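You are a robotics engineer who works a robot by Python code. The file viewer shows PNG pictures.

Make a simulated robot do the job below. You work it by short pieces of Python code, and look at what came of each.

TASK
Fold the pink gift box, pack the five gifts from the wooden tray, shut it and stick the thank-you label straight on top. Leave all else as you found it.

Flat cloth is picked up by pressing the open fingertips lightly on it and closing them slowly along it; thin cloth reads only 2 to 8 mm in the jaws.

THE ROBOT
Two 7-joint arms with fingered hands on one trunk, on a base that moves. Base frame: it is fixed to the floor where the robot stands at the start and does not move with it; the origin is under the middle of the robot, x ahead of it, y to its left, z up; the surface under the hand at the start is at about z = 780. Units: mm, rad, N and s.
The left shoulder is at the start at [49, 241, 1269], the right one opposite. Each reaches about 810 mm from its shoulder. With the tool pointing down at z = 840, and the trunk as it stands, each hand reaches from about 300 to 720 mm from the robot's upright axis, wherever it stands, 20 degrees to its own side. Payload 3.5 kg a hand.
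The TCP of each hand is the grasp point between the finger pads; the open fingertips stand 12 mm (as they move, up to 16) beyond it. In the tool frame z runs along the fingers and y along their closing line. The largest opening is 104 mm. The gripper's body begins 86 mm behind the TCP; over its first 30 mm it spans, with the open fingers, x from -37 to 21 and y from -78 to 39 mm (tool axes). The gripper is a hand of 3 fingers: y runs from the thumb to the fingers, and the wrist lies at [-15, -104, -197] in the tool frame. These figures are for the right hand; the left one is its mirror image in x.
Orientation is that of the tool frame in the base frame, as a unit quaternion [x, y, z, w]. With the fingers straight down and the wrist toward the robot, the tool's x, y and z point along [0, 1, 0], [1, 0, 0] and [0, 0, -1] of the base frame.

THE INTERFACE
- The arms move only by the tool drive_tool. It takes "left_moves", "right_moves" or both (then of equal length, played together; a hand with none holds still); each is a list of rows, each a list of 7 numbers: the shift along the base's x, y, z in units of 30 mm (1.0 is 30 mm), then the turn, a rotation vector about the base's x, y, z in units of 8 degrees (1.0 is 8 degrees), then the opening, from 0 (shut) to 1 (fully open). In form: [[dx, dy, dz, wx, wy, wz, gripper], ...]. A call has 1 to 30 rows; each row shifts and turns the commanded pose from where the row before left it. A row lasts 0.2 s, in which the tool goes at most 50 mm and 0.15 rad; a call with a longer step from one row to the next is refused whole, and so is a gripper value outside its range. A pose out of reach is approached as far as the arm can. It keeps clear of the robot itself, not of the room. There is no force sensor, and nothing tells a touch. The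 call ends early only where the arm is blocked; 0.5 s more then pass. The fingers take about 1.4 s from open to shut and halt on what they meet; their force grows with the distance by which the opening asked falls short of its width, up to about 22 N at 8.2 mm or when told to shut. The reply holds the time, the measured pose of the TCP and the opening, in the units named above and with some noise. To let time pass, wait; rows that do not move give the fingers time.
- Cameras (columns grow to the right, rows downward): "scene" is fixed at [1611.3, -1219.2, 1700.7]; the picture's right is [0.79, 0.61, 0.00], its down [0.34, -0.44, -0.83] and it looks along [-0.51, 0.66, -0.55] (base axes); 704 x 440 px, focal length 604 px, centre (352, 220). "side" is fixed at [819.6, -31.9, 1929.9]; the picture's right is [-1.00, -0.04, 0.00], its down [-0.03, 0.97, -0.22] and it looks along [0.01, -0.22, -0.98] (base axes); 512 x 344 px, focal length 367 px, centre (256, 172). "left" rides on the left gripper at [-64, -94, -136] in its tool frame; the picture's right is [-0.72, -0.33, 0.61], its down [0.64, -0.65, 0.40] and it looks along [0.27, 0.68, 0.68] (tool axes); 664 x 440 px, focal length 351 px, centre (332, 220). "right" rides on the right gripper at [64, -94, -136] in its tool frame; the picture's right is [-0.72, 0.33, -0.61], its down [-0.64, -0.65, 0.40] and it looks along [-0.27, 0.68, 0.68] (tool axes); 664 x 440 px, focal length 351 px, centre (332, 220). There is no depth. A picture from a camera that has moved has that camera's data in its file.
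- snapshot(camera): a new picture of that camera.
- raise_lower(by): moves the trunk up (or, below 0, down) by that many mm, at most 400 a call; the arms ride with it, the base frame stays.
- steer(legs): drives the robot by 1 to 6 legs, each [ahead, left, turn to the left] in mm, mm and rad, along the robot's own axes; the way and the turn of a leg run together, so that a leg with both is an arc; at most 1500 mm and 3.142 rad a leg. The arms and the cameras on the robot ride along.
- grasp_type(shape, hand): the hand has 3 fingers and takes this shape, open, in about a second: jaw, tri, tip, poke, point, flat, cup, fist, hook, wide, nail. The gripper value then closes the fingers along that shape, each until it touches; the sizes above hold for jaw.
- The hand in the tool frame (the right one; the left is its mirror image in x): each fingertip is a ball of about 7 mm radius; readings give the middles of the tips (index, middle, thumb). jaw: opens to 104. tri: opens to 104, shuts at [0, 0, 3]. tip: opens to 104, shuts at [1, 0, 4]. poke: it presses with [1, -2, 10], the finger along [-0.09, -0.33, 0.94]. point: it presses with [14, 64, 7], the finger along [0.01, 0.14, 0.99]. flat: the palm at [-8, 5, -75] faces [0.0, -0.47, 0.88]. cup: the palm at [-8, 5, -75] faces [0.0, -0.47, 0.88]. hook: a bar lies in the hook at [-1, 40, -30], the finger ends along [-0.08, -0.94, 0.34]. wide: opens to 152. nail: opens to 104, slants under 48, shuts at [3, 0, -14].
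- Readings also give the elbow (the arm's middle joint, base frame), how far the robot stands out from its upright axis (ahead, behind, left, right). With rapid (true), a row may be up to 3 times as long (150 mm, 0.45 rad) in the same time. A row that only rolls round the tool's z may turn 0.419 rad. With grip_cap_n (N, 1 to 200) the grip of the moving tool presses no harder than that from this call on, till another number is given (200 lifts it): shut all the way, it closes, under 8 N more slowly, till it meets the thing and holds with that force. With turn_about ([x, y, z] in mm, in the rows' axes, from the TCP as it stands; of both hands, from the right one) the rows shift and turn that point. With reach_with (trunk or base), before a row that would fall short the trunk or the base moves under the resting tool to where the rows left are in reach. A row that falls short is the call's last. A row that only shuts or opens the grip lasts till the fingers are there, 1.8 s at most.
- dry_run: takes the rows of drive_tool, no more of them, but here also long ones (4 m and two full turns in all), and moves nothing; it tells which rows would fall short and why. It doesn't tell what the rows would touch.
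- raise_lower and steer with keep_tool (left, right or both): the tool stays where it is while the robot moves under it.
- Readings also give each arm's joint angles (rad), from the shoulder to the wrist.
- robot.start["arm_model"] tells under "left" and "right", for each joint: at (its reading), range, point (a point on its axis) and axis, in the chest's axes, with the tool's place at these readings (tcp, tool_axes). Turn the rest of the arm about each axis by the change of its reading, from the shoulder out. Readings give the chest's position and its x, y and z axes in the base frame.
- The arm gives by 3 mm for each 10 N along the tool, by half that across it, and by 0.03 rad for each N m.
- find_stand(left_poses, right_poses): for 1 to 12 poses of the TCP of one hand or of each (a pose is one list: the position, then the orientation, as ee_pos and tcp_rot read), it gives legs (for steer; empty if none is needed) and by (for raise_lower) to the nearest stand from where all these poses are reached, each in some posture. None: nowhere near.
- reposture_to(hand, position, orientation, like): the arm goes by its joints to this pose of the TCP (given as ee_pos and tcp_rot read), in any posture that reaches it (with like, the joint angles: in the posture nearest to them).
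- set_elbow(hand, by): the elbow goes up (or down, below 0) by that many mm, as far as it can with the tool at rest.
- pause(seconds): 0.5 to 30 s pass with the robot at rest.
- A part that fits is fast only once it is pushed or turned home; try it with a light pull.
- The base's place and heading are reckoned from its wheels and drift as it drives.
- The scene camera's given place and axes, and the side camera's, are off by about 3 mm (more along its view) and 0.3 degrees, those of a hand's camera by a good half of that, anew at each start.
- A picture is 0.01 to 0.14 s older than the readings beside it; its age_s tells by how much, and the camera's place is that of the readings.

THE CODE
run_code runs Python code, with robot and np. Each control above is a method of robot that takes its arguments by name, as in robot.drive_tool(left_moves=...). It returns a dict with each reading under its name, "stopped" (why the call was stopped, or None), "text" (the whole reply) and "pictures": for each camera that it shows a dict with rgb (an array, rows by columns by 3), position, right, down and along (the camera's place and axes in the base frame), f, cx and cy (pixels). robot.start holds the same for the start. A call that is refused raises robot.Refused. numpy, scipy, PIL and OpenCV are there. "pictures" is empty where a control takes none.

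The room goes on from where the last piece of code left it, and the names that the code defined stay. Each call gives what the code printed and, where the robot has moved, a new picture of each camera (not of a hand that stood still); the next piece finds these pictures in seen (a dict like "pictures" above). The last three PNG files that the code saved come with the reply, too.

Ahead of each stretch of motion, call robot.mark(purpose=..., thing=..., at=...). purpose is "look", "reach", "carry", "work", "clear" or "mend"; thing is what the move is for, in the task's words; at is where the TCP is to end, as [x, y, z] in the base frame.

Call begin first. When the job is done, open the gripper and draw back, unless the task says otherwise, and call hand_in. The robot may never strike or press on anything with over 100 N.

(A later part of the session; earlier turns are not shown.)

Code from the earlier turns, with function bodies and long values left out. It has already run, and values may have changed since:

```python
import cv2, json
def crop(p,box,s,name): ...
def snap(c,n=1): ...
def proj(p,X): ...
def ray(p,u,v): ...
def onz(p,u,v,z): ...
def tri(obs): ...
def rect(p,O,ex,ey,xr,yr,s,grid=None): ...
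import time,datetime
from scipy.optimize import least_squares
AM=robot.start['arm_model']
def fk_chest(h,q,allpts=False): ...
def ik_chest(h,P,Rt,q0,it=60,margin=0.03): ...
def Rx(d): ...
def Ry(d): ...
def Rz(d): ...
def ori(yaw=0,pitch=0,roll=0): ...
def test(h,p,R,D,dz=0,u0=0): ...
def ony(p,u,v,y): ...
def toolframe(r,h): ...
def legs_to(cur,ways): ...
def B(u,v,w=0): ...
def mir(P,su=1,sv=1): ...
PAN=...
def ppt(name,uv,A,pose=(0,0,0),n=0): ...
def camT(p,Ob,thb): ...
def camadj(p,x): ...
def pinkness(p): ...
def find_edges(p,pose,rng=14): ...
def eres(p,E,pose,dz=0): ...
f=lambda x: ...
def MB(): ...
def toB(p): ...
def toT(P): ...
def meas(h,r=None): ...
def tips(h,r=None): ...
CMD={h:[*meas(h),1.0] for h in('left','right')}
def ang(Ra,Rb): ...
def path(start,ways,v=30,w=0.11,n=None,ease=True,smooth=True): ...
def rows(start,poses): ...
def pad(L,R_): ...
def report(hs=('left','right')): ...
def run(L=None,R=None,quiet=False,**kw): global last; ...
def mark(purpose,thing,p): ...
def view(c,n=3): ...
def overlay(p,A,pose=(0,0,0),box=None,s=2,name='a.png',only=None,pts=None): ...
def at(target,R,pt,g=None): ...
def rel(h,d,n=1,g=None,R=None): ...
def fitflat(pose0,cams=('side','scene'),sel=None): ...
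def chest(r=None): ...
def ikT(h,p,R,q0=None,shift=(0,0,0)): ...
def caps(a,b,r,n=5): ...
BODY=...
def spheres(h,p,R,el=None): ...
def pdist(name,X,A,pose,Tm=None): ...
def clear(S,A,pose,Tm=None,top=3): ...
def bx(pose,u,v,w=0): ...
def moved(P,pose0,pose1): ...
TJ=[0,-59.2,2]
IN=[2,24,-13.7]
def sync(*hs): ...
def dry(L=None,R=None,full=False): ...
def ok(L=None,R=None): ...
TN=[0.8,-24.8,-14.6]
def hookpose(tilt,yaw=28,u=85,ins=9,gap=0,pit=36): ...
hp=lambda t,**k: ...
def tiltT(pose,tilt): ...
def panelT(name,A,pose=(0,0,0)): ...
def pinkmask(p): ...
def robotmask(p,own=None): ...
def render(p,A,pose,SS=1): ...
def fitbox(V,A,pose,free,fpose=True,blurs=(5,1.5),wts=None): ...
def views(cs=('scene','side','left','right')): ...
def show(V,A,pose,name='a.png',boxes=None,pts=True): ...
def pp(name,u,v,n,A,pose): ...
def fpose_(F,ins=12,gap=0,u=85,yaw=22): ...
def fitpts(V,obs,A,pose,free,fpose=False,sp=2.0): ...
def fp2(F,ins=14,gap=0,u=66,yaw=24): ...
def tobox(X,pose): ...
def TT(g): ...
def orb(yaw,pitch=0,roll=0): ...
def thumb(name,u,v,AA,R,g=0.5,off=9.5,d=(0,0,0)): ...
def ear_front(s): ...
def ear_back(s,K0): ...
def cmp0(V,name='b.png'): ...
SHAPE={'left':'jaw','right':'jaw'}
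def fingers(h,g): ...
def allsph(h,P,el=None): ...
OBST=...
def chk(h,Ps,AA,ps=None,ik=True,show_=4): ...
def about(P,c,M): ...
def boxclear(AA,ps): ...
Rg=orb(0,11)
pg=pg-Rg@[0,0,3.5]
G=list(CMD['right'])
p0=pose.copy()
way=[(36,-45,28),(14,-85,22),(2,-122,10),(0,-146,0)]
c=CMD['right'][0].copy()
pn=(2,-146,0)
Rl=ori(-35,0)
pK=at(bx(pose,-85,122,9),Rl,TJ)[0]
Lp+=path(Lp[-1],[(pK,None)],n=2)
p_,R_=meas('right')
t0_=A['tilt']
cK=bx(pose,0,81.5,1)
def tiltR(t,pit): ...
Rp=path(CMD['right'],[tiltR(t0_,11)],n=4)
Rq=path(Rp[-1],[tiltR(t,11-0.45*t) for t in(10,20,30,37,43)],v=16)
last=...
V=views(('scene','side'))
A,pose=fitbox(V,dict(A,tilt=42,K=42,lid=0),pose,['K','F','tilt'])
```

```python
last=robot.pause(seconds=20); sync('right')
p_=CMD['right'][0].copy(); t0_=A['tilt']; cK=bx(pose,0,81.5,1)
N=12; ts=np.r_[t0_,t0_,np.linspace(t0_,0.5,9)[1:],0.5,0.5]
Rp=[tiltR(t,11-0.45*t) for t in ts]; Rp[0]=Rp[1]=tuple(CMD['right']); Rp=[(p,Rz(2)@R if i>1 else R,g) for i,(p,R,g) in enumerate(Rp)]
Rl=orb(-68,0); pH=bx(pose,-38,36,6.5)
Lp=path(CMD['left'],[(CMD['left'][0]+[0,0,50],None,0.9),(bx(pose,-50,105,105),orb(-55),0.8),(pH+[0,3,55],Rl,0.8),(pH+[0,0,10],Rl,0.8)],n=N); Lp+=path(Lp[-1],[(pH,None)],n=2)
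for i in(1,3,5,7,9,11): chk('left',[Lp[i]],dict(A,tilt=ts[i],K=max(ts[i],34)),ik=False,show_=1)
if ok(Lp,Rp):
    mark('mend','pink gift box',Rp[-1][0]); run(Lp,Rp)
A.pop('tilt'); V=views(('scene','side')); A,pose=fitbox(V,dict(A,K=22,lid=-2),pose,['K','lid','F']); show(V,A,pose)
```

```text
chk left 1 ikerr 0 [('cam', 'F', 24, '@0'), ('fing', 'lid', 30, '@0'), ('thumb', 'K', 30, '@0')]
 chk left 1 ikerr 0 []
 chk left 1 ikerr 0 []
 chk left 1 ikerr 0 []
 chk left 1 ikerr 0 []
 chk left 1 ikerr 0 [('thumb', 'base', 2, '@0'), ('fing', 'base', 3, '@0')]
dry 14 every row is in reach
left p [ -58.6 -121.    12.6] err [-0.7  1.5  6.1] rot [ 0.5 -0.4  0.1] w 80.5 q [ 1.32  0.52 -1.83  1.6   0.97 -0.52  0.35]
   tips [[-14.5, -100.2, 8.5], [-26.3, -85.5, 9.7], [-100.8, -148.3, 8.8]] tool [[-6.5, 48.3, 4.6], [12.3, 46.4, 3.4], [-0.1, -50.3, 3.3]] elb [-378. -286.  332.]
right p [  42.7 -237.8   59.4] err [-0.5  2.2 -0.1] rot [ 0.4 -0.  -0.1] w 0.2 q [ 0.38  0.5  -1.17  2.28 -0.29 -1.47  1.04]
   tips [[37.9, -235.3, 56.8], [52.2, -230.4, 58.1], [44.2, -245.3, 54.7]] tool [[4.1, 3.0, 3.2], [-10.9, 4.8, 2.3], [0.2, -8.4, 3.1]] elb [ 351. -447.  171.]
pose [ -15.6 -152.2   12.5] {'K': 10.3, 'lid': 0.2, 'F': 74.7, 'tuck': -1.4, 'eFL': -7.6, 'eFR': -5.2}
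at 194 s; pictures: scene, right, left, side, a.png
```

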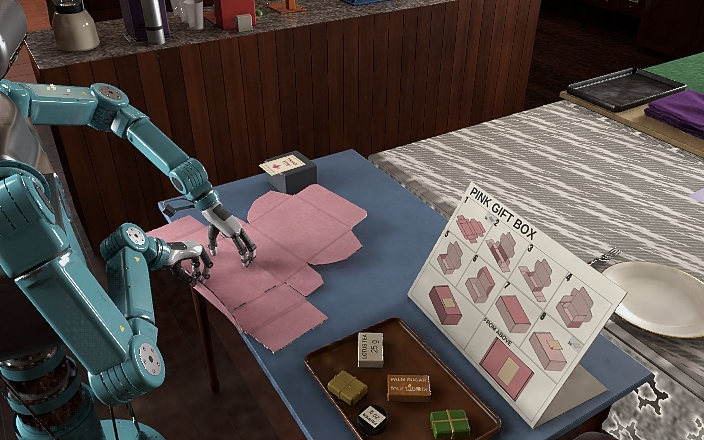

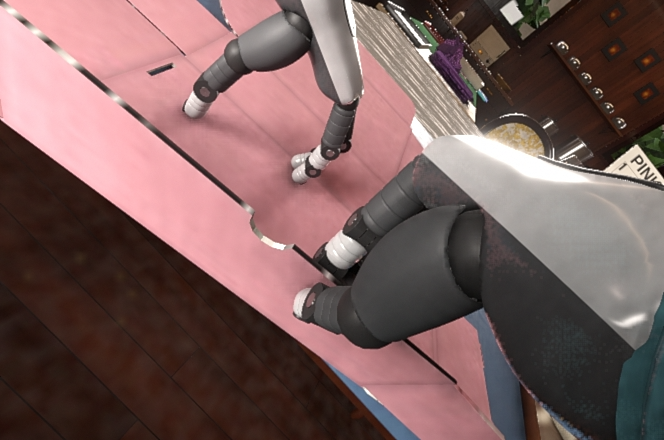

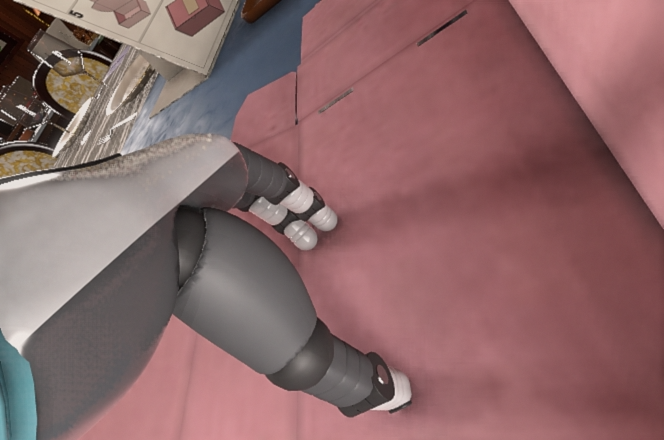

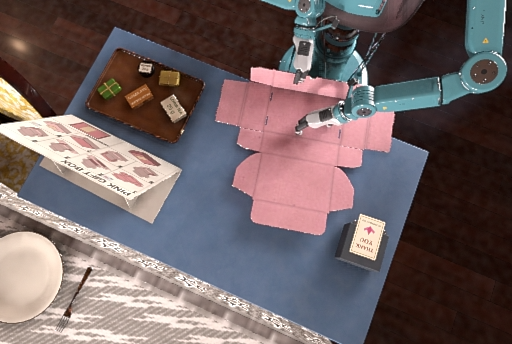

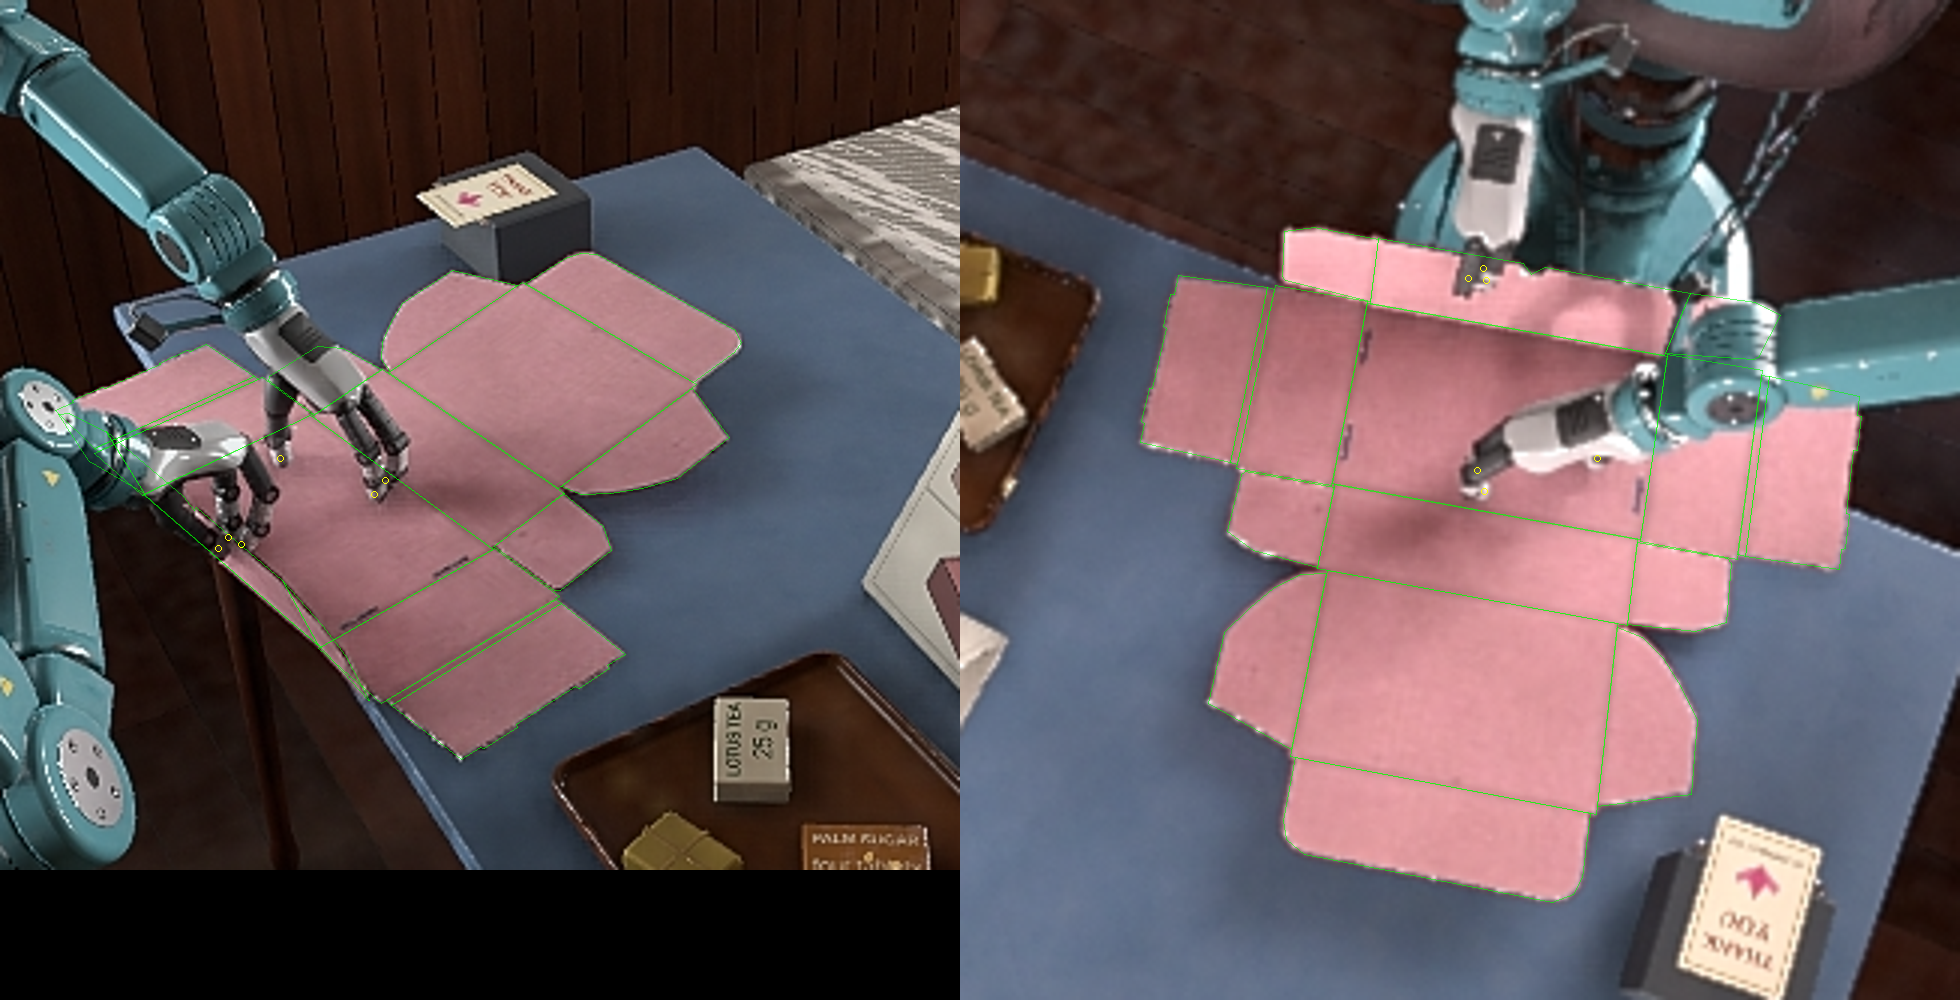

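```python
import inspect
print(PAN); print(BODY); print(SHAPE, TJ,TN,IN)
print(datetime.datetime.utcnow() if hasattr(datetime,'datetime') else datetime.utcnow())
V=views(); show(V,A,pose)
```

```text
{'base': (None, None, None, [(-128, -81.5), (128, -81.5), (128, 81.5), (-128, 81.5)]), 'F': ('base', (0, -81.5), (-1, 0), [(-125.5, -81.5), (125.5, -81.5), (125.5, -159.5), (9, -159.5), (0, -150), (-9, -159.5), (-125.5, -159.5)]), 'K': ('base', (0, 81.5), (1, 0), [(-125.5, 81.5), (125.5, 81.5), (125.5, 160), (-125.5, 160)]), 'lid': ('K', (0, 160), (1, 0), [(-117.5, 160), (117.5, 160), (117.5, 320), (-117.5, 320)]), 'tuck': ('lid', (0, 320), (1, 0), [(-113, 320), (113, 320), (113, 370), (108, 384), (93, 392.5), (-93, 392.5), (-108, 384), (-113, 370)]), 'eFR': ('F', (125.5, 0), (0, -1), [(125.5, -84.6), (200, -84.6), (203, -88), (203, -141.5), (179, -154.5), (125.5, -159)]), 'eKR': ('K', (125.5, 0), (0, -1), [(125.5, 84.6), (200, 84.6), (203, 88), (203, 141.5), (179, 154.5), (125.5, 159)]), 'SR': ('base', (128, 0), (0, -1), [(128, -83.3), (207.5, -83.3), (207.5, 83.3), (128, 83.3)]), 'rR': ('SR', (207.5, 0), (0, -1), [(207.5, -79.5), (214, -79.5), (214, 79.5), (207.5, 79.5)]), 'IR': ('rR', (214, 0), (0, -1), [(214, -79.5), (290.3, -76.2), (290.3, -59), (293.3, -58), (293.3, -28.5), (290.3, -27.5), (290.3, 27.5), (293.3, 28.5), (293.3, 58), (290.3, 59), (290.3, 76.2), (214, 79.5)]), 'dR': ('lid', (117.5, 0), (0, -1), [(117.5, 163), (138, 168), (156, 183), (172, 204), (187, 229), (187, 290), (117.5, 314)]), 'eFL': ('F', (-125.5, 0), (0, 1), [(-125.5, -84.6), (-200, -84.6), (-203, -88), (-203, -141.5), (-179, -154.5), (-125.5, -159)]), 'eKL': ('K', (-125.5, 0), (0, 1), [(-125.5, 84.6), (-200, 84.6), (-203, 88), (-203, 141.5), (-179, 154.5), (-125.5, 159)]), 'SL': ('base', (-128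, 0), (0, 1), [(-128, -83.3), (-207.5, -83.3), (-207.5, 83.3), (-128, 83.3)]), 'rL': ('SL', (-207.5, 0), (0, 1), [(-207.5, -79.5), (-214, -79.5), (-214, 79.5), (-207.5, 79.5)]), 'IL': ('rL', (-214, 0), (0, 1), [(-214, -79.5), (-290.3, -76.2), (-290.3, -59), (-293.3, -58), (-293.3, -28.5), (-290.3, -27.5), (-290.3, 27.5), (-293.3, 28.5), (-293.3, 58), (-290.3, 59), (-290.3, 76.2), (-214, 79.5)]), 'dL': ('lid', (-117.5, 0), (0, 1), [(-117.5, 163), (-138, 168), (-156, 183), (-172, 204), (-187, 229), (-187, 290), (-117.5, 314)])}
{'wrist': [(array([ -15., -104., -197.]), 48), (array([ -15.,  -90., -180.]), 36), (array([ -15.,  -76., -165.]), 36), (array([ -15.,  -62., -150.]), 36)], 'palm': [(array([  -8.,  -50., -125.]), 23), (array([  -6.75,  -33.75, -112.75]), 23), (array([  -5.5,  -17.5, -100.5]), 23), (array([ -4.25,  -1.25, -88.25]), 23), (array([ -3.,  15., -76.]), 23)], 'cam': [(array([  64.,  -94., -136.]), 20), (array([  70., -110., -152.]), 20), (array([  60., -105., -152.]), 9), (array([  45.  ,  -93.33, -151.33]), 9), (array([  30.  ,  -81.67, -150.67]), 9), (array([  15.,  -70., -150.]), 9)], 'thenar': [(array([  8., -28., -88.]), 14), (array([  9. , -31.5, -74. ]), 14), (array([ 10., -35., -60.]), 14)]}
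{'left': 'jaw', 'right': 'jaw'} [0, -59.2, 2] [0.8, -24.8, -14.6] [2, 24, -13.7]
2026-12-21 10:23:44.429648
at 194 s; pictures: a.png, l.png, r.png
```

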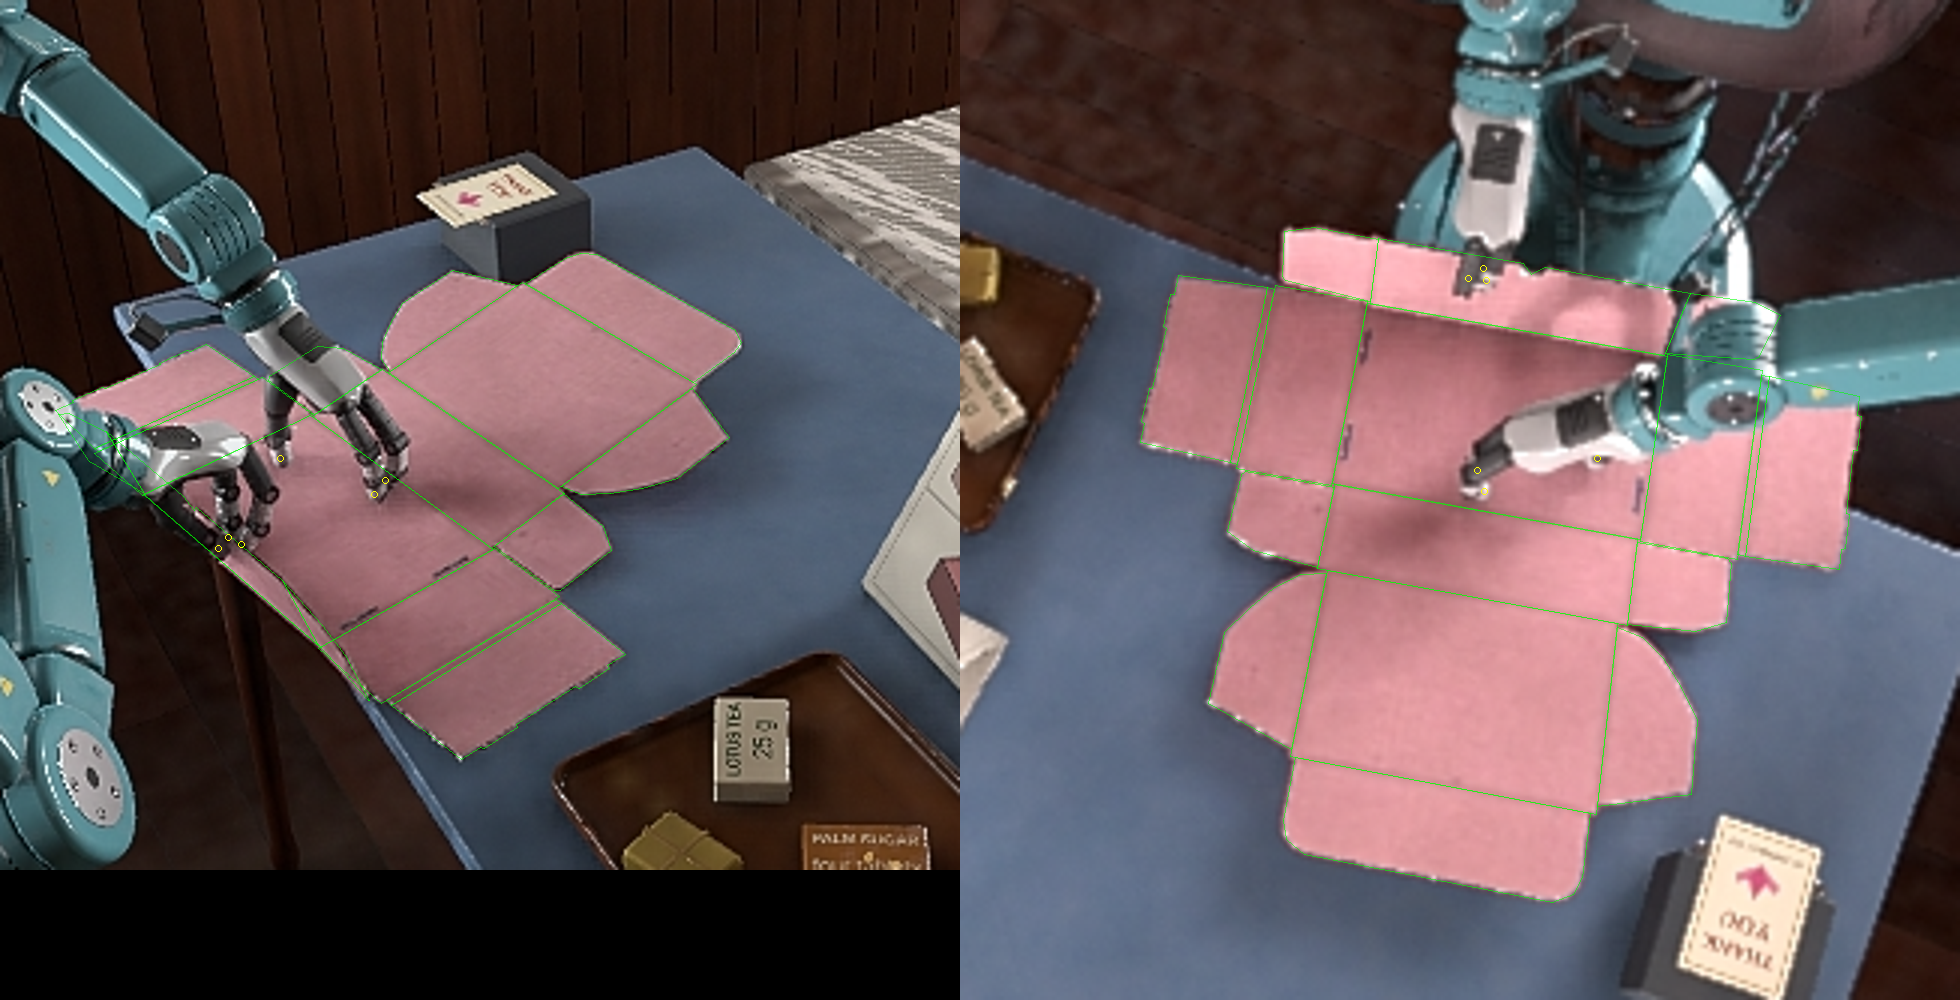

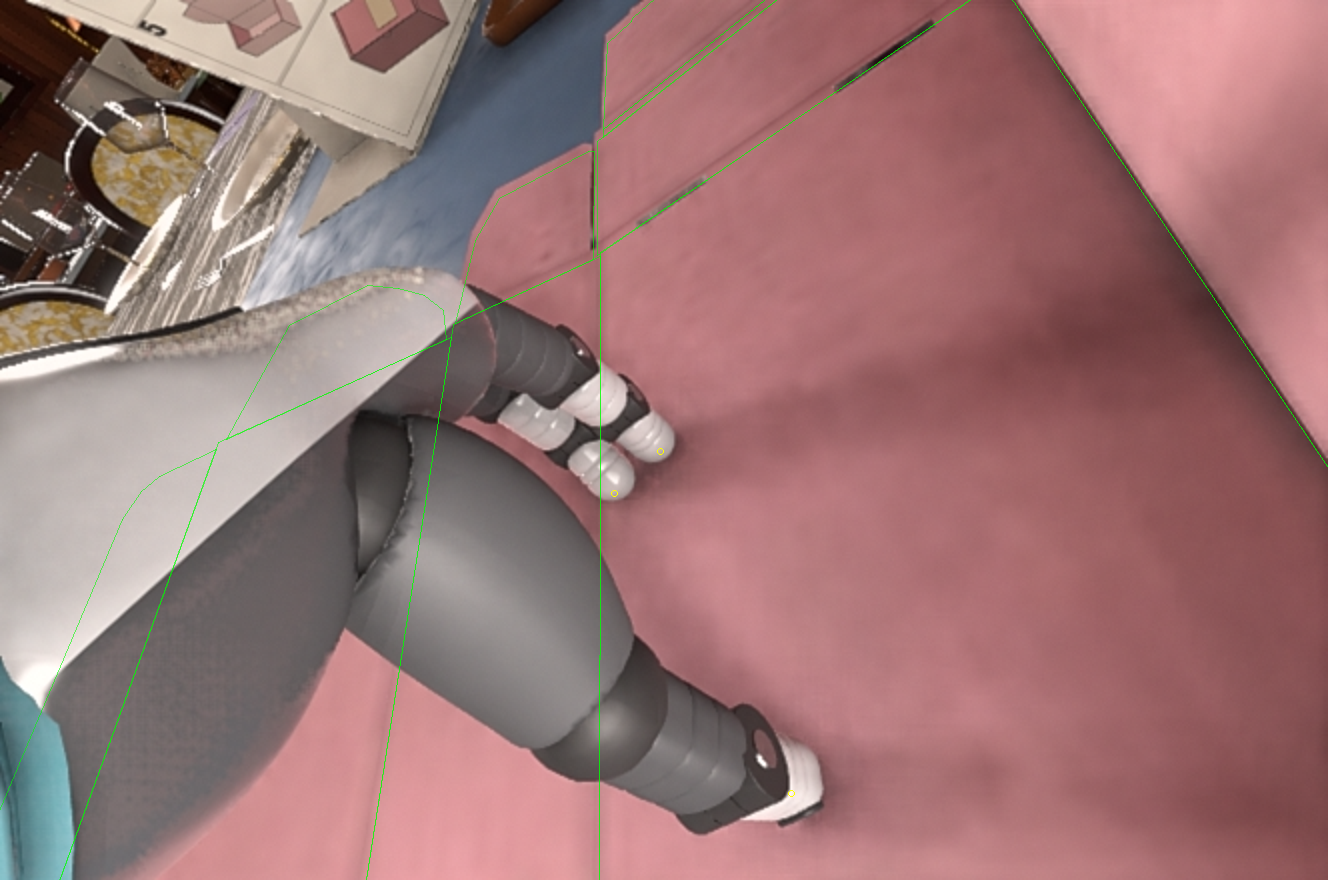

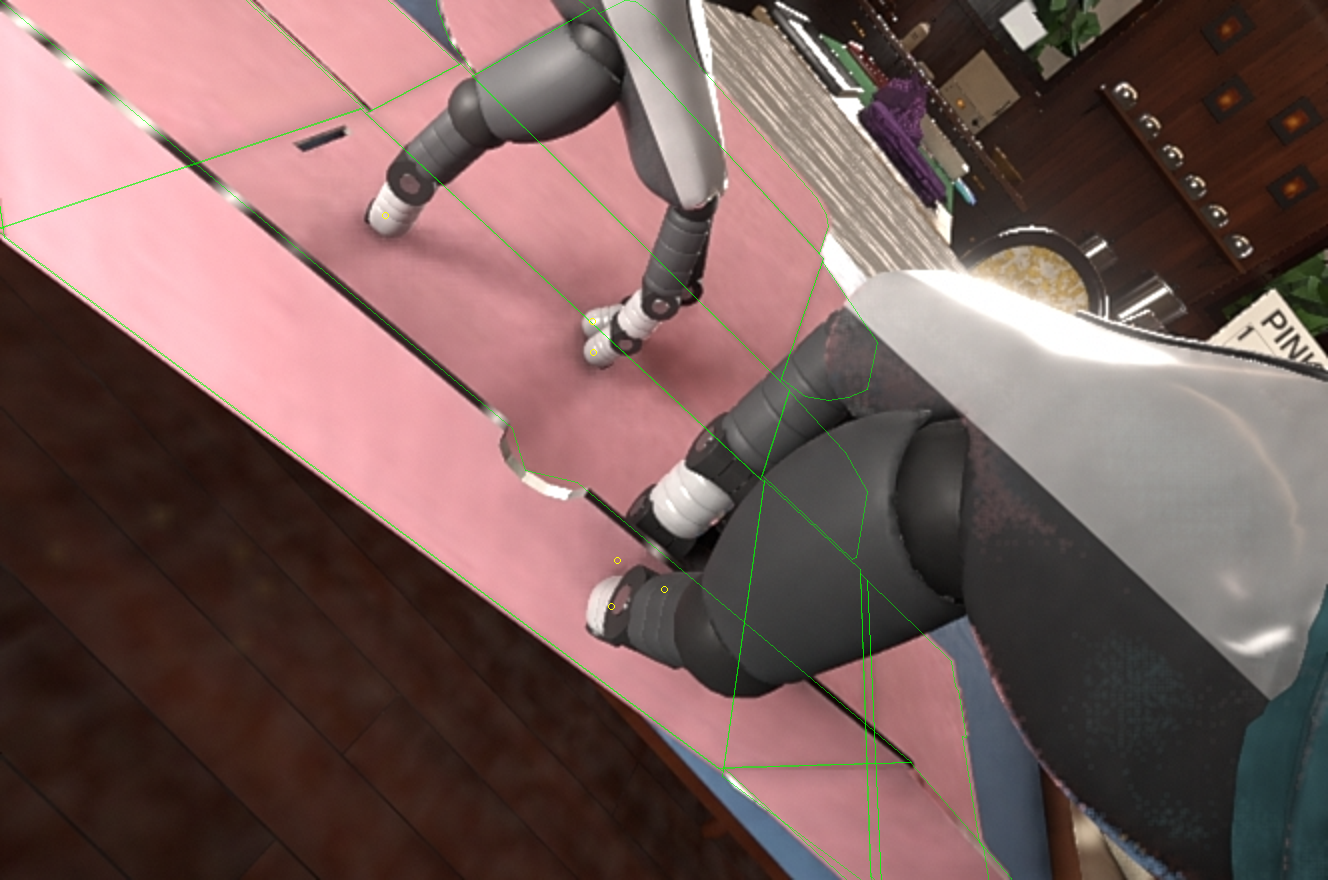

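```python
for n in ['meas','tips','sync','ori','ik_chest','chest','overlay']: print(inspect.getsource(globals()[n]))
for h in('left','right'): print(h,[np.round(j['range'],2).tolist() for j in AM[h]['joints']] if 'joints' in AM[h] else AM[h])
report(); print(last['text'])
```

```text
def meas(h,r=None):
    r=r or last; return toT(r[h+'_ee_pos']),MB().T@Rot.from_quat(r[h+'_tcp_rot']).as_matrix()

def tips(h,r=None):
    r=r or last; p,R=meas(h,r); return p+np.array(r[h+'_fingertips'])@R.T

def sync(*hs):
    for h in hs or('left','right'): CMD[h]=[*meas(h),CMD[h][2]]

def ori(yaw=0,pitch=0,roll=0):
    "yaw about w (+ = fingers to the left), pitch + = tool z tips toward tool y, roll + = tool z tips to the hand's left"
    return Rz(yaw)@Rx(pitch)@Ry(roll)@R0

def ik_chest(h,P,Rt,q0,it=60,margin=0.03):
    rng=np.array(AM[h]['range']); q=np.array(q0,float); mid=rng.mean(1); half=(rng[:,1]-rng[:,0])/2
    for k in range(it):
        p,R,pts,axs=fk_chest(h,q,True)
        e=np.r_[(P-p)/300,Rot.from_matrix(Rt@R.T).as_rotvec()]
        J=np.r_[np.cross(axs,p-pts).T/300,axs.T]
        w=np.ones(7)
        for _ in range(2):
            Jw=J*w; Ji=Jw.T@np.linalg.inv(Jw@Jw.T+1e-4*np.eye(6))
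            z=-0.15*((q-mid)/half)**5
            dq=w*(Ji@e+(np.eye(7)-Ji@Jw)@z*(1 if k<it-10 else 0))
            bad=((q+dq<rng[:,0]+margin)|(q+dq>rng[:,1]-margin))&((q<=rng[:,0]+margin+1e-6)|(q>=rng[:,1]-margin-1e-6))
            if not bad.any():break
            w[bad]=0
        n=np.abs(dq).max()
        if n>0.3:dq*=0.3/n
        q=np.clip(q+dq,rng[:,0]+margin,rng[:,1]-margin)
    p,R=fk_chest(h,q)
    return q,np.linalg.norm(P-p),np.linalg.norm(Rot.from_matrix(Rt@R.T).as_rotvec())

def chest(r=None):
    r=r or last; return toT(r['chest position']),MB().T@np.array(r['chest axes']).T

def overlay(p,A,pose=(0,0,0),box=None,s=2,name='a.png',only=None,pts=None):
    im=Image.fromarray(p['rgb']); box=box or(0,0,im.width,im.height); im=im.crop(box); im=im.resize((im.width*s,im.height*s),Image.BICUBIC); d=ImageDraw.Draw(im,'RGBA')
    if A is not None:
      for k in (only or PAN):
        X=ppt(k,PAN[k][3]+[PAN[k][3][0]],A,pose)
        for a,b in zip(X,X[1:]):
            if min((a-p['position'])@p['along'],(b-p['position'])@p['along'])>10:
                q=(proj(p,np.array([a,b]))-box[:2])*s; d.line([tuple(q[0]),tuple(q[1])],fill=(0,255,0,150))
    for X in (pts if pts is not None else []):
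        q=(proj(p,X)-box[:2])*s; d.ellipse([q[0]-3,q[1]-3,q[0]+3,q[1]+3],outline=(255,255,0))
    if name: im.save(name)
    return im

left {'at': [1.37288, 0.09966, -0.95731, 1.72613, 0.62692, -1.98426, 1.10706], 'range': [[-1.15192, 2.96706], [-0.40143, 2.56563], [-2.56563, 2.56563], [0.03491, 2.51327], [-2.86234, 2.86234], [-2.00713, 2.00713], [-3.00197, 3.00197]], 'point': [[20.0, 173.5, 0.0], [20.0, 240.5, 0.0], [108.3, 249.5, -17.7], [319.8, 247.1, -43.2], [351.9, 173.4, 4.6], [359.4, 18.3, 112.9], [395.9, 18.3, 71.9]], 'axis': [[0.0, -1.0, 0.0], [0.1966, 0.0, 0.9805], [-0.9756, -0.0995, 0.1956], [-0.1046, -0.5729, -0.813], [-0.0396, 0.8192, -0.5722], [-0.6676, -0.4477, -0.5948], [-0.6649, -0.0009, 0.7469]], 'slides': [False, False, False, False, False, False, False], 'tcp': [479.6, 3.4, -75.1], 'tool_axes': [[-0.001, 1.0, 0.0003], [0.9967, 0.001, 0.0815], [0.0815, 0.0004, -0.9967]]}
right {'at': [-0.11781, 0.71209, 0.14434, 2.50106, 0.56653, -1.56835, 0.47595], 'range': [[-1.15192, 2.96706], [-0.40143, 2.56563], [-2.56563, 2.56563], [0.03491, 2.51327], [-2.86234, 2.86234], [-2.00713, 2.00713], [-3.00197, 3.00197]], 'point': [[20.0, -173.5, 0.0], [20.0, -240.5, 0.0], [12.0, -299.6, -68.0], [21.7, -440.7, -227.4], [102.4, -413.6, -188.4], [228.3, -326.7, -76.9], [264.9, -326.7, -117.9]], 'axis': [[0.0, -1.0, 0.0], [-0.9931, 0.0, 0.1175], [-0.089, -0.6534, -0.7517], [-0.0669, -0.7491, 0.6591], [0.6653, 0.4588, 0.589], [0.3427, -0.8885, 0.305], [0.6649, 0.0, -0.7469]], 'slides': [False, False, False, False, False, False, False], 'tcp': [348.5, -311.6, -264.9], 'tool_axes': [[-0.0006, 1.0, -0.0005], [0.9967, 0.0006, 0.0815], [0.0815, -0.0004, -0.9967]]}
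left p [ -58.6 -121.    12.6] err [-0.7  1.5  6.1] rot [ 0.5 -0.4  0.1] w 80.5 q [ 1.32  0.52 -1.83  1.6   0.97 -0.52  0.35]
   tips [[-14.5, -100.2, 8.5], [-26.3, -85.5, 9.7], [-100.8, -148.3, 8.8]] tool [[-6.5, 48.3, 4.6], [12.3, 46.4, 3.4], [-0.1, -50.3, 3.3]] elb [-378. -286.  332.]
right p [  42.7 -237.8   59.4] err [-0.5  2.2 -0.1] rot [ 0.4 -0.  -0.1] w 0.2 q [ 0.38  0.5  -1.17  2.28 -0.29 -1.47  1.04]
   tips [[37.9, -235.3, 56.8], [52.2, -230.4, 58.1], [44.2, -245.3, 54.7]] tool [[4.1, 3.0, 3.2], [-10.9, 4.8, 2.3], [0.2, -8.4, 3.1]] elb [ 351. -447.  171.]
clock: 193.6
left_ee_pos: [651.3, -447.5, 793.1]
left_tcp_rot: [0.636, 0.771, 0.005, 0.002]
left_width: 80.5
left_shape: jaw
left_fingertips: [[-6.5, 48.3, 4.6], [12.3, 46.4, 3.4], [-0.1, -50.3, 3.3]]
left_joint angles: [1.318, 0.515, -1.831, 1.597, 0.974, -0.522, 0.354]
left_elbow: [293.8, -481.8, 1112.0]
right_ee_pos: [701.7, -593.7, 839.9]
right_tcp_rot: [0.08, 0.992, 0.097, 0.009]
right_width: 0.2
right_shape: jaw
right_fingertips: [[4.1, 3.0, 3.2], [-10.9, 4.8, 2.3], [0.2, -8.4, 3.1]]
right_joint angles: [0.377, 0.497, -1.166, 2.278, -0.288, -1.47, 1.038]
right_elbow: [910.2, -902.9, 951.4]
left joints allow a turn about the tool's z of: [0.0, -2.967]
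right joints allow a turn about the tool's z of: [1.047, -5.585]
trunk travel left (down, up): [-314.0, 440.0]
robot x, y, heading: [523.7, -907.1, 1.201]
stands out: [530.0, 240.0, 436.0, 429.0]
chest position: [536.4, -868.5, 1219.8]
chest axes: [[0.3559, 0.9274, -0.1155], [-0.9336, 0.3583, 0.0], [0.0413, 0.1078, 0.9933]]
at 194 s; pictures: none, as the robot has not moved
```

```python
Z0=np.zeros(3)
def pdists(C,r,n,AA,ps):
    R,t=panelT(n,AA,ps); l=(C-t)@R; poly=np.float32(PAN[n][3])
    d2=np.array([max(-cv2.pointPolygonTest(poly,(float(a),float(b)),True),0) for a,b in l[:,:2]])
    return np.hypot(d2,l[:,2])-r-0.9,l
def hs(h,P):
    S=allsph(h,P); return np.array([k for k,c,r in S]),np.array([c for k,c,r in S]),np.array([r for k,c,r in S])
def clamp_pose(x):
    R=ori(x[0],x[1],x[2]); return at([x[4],x[5],9.3],R,TT(x[3]),x[3])
def ccost(x,verbose=False):
    P=clamp_pose(x); K_,C,r=hs('left',P); AA={'K':87,'eKL':x[6],'F':77}
    fi=np.where(K_=='fing')[0]; th_=np.where(K_=='thumb')[0]; it,mt=fi[0],fi[9]
    out=[]; dK,l=pdists(C,r,'K',AA,Z0)
    out+=[dK[it]*2, max(0,-l[it,0]-112), max(0,81.5+38-l[it,1])*0.6, max(0,l[it,2]+5)*3]
    m=np.ones(len(C),bool); m[[it,it+1,it+2,it+3,mt,mt+1]]=False
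    out+=list(np.maximum(0,5-dK[m]))+list(np.maximum(0,0-dK[~m]))
    for n in('lid','dL','F','eFL'): out+=list(np.maximum(0,7-pdists(C,r,n,AA,Z0)[0]))
    de,l=pdists(C,r,'eKL',AA,Z0); out+=list(np.maximum(0,np.where(K_=='thumb',0,3)-de)); out+=[max(0,l[th_[0],2]+5)*3]
    m=np.ones(len(C),bool); m[th_[:2]]=False; out+=list(np.maximum(0,6-(C[m,2]-r[m]-1)))
    out+=[max(0,-x[4]-100)*0.7,max(0,x[6]-132),max(0,x[3]-0.92)*100,(x[1]-15)*0.02,(x[2]+40)*0.02]
    if verbose: print('tips',C[[it,mt,th_[0]]].round(1).tolist())
    return np.array(out)
best=[]
for x0 in([-20,20,-45,.7,-95,20,130],[0,20,-45,.7,-95,20,130],[-35,30,-35,.7,-95,20,130],[10,25,-55,.8,-98,10,125]):
    s=least_squares(ccost,x0,x_scale=[5,5,5,.05,5,5,5],diff_step=None,max_nfev=40); print(s.cost.round(2),s.x.round(2)); ccost(s.x,True); best.append(s)
    chk('left',[clamp_pose(s.x)],{'K':87,'eKL':s.x[6],'F':77},Z0,ik=False,show_=7)
```

```text
0.08 [-15.55  23.52 -58.39   0.46 -99.91  39.41 132.  ]
tips [[-81.2, 91.9, 38.5], [-88.2, 99.8, 25.2], [-99.9, 39.4, 9.3]]
 chk left 1 ikerr 0 [('thumb', 'base', -1, '@0'), ('fing', 'K', 0, '@0'), ('palm', 'dL', 8, '@0'), ('wrist', 'IL', 15, '@0'), ('fing', 'eKL', 16, '@0'), ('thumb', 'SL', 21, '@0')]
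1.03 [-13.53  21.42 -63.28   0.51 -94.4   33.46 132.09]
tips [[-76.7, 91.9, 38.5], [-82.8, 99.0, 24.3], [-94.4, 33.5, 9.3]]
 chk left 1 ikerr 0 [('thumb', 'base', -1, '@0'), ('fing', 'K', 0, '@0'), ('fing', 'eKL', 4, '@0'), ('wrist', 'IL', 5, '@0'), ('palm', 'eKL', 7, '@0'), ('thumb', 'SL', 19, '@0'), ('palm', 'K', 24, '@0'), ('palm', 'IL', 25, '@0'), ('palm', 'SL', 27, '@0')]
271.31 [-12.04  26.92 -34.69   0.6  -87.91  27.22 132.41]
tips [[-68.5, 92.1, 46.5], [-81.2, 99.3, 37.8], [-87.9, 27.2, 9.3]]
 chk left 1 ikerr 0 [('fing', 'lid', -6, '@0'), ('fing', 'K', -5, '@0'), ('thumb', 'base', -1, '@0'), ('fing', 'eKL', 1, '@0'), ('palm', 'eKL', 2, '@0'), ('thumb', 'eKL', 4, '@0'), ('wrist', 'eFL', 24, '@0'), ('cam', 'eFL', 25, '@0')]
0.28 [   4.38   14.95  -60.82    0.77 -100.3     2.11  124.95]
tips [[-103.4, 92.0, 38.2], [-111.9, 95.2, 23.9], [-100.3, 2.1, 9.3]]
 chk left 1 ikerr 0 [('thumb', 'base', -1, '@0'), ('fing', 'K', 0, '@0'), ('fing', 'eKL', 5, '@0'), ('thumb', 'SL', 24, '@0'), ('wrist', 'eFL', 26, '@0'), ('wrist', 'IL', 27, '@0'), ('cam', 'eFL', 27, '@0')]
at 194 s; pictures: none, as the robot has not moved
```

```python
def inb(P,ps): return moved(P,Z0,ps)
def rotpose(ps,c,d):
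    C=bx(ps,*c); o=C+Rz(d)@(np.array([ps[0],ps[1],0])-C); return np.array([o[0],o[1],ps[2]+d])
def marg(h,q):
    rg=np.array(AM[h]['range']); m=np.minimum(q-rg[:,0],rg[:,1]-q); return m.min(),int(m.argmin())+1
pose1=rotpose(pose,(-35,40),-20); print(pose1)
xc=np.array([4.4,15,-61,.77,-100,2,125])
def keys(ps0,ps1):
    Rk={'entry':inb(at([208,137,7],ori(65,42),TT(.5),.5),ps0),
    'pinch':inb((pp('eKR',183.5,131.5,0,{'K':12,'eKR':100},Z0),ori(68,5),0),ps0),
    'Kup':inb((pp('eKR',183.5,131.5,0,{'K':90,'eKR':120},Z0),ori(60,0),0),ps1),
    'eF0':inb(at(pp('eFR',185,-110,-9.5,{'F':77},Z0),ori(35,28),TT(.5),.5),ps1),
    'eF1':inb(at(pp('eFR',185,-110,-9.5,{'F':77,'eFR':130},Z0),ori(90,28),TT(.5),.5),ps1),
    'lift':inb((np.array([280,-45,-8.]),ori(0,0,55),.3),ps1),
    'up':inb((np.array([137,-15,60.]),ori(0,0,55),.3),ps1),
    'tw':inb(at([137.5,0,50],ori(90,55),TT(.6),.6),ps1),
    'r30':inb(at([137.5,0,50],ori(90,30),TT(.6),.6),ps1),
    'r0':inb(at([137.5,0,50],ori(90,0),TT(.1),.1),ps1)}
    c=clamp_pose(xc)
    Lk={'anch':tuple(CMD['left']),'anch1':moved(CMD['left'],ps0,ps1),'eK0':inb((c[0]+[-90,95,20],c[1],c[2]),ps1),'clamp':inb(c,ps1)}
    return Lk,Rk
Lk,Rk=keys(pose,pose1)
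for sh in[(0,0,0),(0,70,0),(0,130,0),(-50,70,0),(50,70,0),(0,70,-60),(0,70,60)]:
    print(sh)
    for h,Ks in(('right',Rk),('left',Lk)):
        q=None;o=[]
        for k,P in Ks.items():
            q,e,er,el=ikT(h,P[0],P[1],q,sh); m=marg(h,q); o.append('%s:%s'%(k,'%.2f/j%d'%m if e<2 and er<.02 else 'FAIL%d'%e))
        print('  ',h,' '.join(o))
```

```text
[ -28.98 -164.97   -7.47]
(0, 0, 0)
   right entry:FAIL34 pinch:FAIL22 Kup:FAIL134 eF0:FAIL201 eF1:FAIL117 lift:FAIL108 up:FAIL157 tw:FAIL69 r30:FAIL102 r0:FAIL119
   left anch:0.93/j2 anch1:0.87/j2 eK0:0.65/j4 clamp:0.63/j2
(0, 70, 0)
   right entry:0.43/j4 pinch:0.68/j3 Kup:0.38/j4 eF0:0.14/j4 eF1:0.46/j4 lift:0.65/j4 up:0.29/j4 tw:0.82/j4 r30:0.54/j4 r0:0.41/j4
   left anch:0.65/j4 anch1:0.78/j4 eK0:0.80/j2 clamp:0.69/j2
(0, 130, 0)
   right entry:1.01/j4 pinch:0.33/j3 Kup:0.20/j4 eF0:0.12/j4 eF1:0.30/j4 lift:0.59/j1 up:0.21/j4 tw:0.65/j4 r30:0.36/j4 r0:0.22/j4
   left anch:0.46/j4 anch1:0.56/j4 eK0:0.87/j2 clamp:0.70/j2
(-50, 70, 0)
   right entry:FAIL10 pinch:0.79/j3 Kup:0.29/j5 eF0:0.15/j4 eF1:0.46/j4 lift:0.46/j1 up:0.33/j4 tw:0.88/j4 r30:0.58/j4 r0:0.41/j4
   left anch:0.72/j4 anch1:0.84/j4 eK0:0.77/j2 clamp:0.69/j2
(50, 70, 0)
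   right entry:0.58/j4 pinch:0.54/j3 Kup:0.44/j4 eF0:0.16/j4 eF1:0.48/j4 lift:0.57/j4 up:0.29/j4 tw:0.79/j4 r30:0.54/j4 r0:0.22/j3
   left anch:0.61/j4 anch1:0.74/j4 eK0:0.84/j2 clamp:0.69/j2
(0, 70, -60)
   right entry:0.88/j4 pinch:0.63/j3 Kup:FAIL41 eF0:FAIL23 eF1:0.29/j4 lift:0.29/j1 up:0.09/j4 tw:0.61/j4 r30:0.38/j4 r0:0.17/j7
   left anch:0.51/j4 anch1:0.63/j4 eK0:0.95/j2 clamp:0.68/j4
(0, 70, 60)
   right entry:FAIL32 pinch:0.71/j3 Kup:0.54/j4 eF0:0.37/j4 eF1:0.66/j4 lift:0.82/j1 up:0.52/j4 tw:1.04/j6 r30:0.74/j4 r0:0.11/j3
   left anch:0.84/j4 anch1:0.93/j2 eK0:0.68/j2 clamp:0.56/j2
at 194 s; pictures: none, as the robot has not moved
```

```python
p0,Ra,_=CMD['right']
upF=Rz(pose[2])@np.array([0,-np.cos(np.radians(75)),np.sin(np.radians(75))])
W=path(CMD['right'],[(p0+upF*3,Ra,.3),(p0+upF*38+[4,0,0],Ra@np.eye(3),.42),(np.array([110,-185,118.]),orb(30,25),.5),(np.array([150,-90,105.]),orb(52,38),.5)],v=34)
chk('right',W,A); print(ok(None,W))
pre=inb(at([232,135,26],ori(65,42),TT(.5),.5),pose); print(pre[0])
```

```text
chk right 15 ikerr 0 [('fing', 'F', 2, '@0'), ('thumb', 'F', 4, '@0'), ('thumb', 'eFR', 25, '@9')]
dry 15 every row is in reach
True
[159.05  34.89  50.78]
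at 194 s; pictures: scene, side
```

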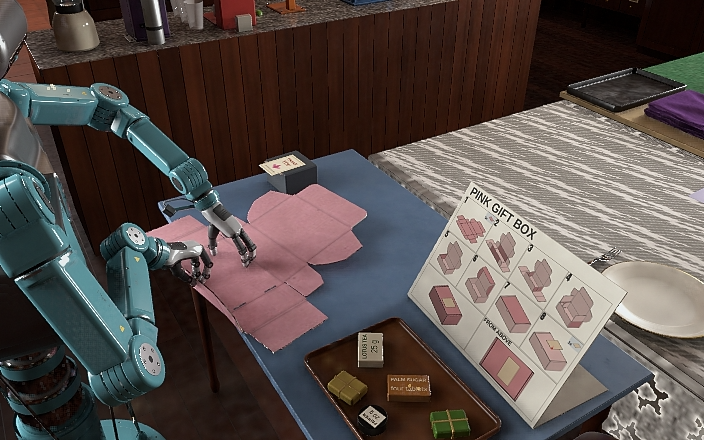

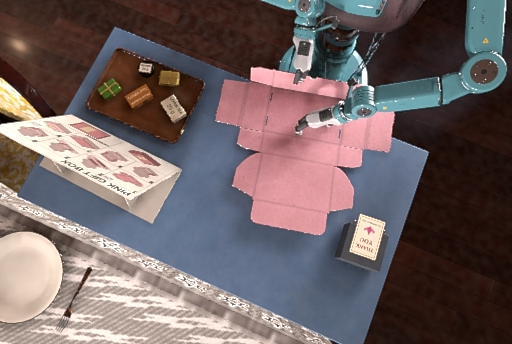

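```python
pre=inb(at([226,137,20],ori(65,42),TT(.5),.5),pose)
mark('reach','right back ear of the pink gift box',pre[0])
run(None,W)
pL0=meas('left')[0]; cL=list(CMD['left'])
last=robot.steer(legs=[[65,0,0]],keep_tool='left'); print(last['stopped'],meas('left')[0]-pL0)
sync('right'); report()
W=path(CMD['right'],[(pre[0]+[4,-8,25],pre[1],.5),pre],v=30)
chk('right',W,A)
if ok(None,W): run(None,W)
V=views(); A2,p2=fitbox(V,A,pose,['F','K','lid','tuck','eFL','eFR']); show(V,A2,p2)
```

```text
right p [150.1 -88.7 104.9] err [ 0.1  1.3 -0.1] rot [ 0.4  0.5 -0. ] w 49.3 q [ 1.32  0.98 -1.89  1.55  0.41  0.52  0.74]
   tips [[122.3, -82.2, 121.8], [128.6, -66.6, 122.0], [172.3, -97.8, 80.8]] tool [[6.1, 32.4, 4.2], [-10.7, 33.3, 4.7], [-1.3, -33.7, 3.9]] elb [ 466. -351.  360.]
None [2.   0.37 1.  ]
left p [ -56.7 -120.1   14. ] err [1.2 2.4 7.5] rot [ 0.6 -0.4  0.1] w 82.6 q [ 1.19  0.61 -1.76  1.86  0.67 -0.67  0.57]
   tips [[-12.6, -99.3, 9.9], [-21.2, -83.5, 10.3], [-98.1, -146.8, 10.2]] tool [[-6.5, 48.3, 4.6], [11.5, 49.6, 4.3], [0.0, -49.3, 3.2]] elb [-402. -246.  308.]
right p [148.7 -22.8 105.2] err [0. 0. 0.] rot [0. 0. 0.] w 49.3 q [ 1.32  0.98 -1.88  1.56  0.41  0.52  0.74]
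   tips [[120.9, -16.2, 122.1], [127.2, -0.6, 122.3], [170.9, -31.9, 81.1]] tool [[6.1, 32.4, 4.2], [-10.7, 33.3, 4.7], [-1.3, -33.7, 3.9]] elb [ 462. -286.  362.]
 chk right 4 ikerr 0 [('thumb', 'table', 12, '@3'), ('thumb', 'eKR', 21, '@3')]
dry 4 every row is in reach
right p [153.9  34.7  43.7] err [ 1.1 -0.8 -1.1] rot [-0.2 -0.  -0.1] w 49.3 q [ 1.16  0.41 -1.93  0.38  0.31  1.32  0.94]
   tips [[126.3, 34.6, 62.2], [128.9, 51.3, 62.4], [176.1, 31.0, 18.3]] tool [[6.1, 32.4, 4.2], [-10.7, 33.3, 4.7], [-1.3, -33.7, 3.9]] elb [ 324. -221.  282.]
pose [ -15.4 -152.    12.6] {'K': 12.2, 'lid': -2.7, 'F': 74.1, 'tuck': 0.7, 'eFL': -21.4, 'eFR': -5.9}
at 202 s; pictures: scene, right, left, side, a.png, l.png, r.png
```

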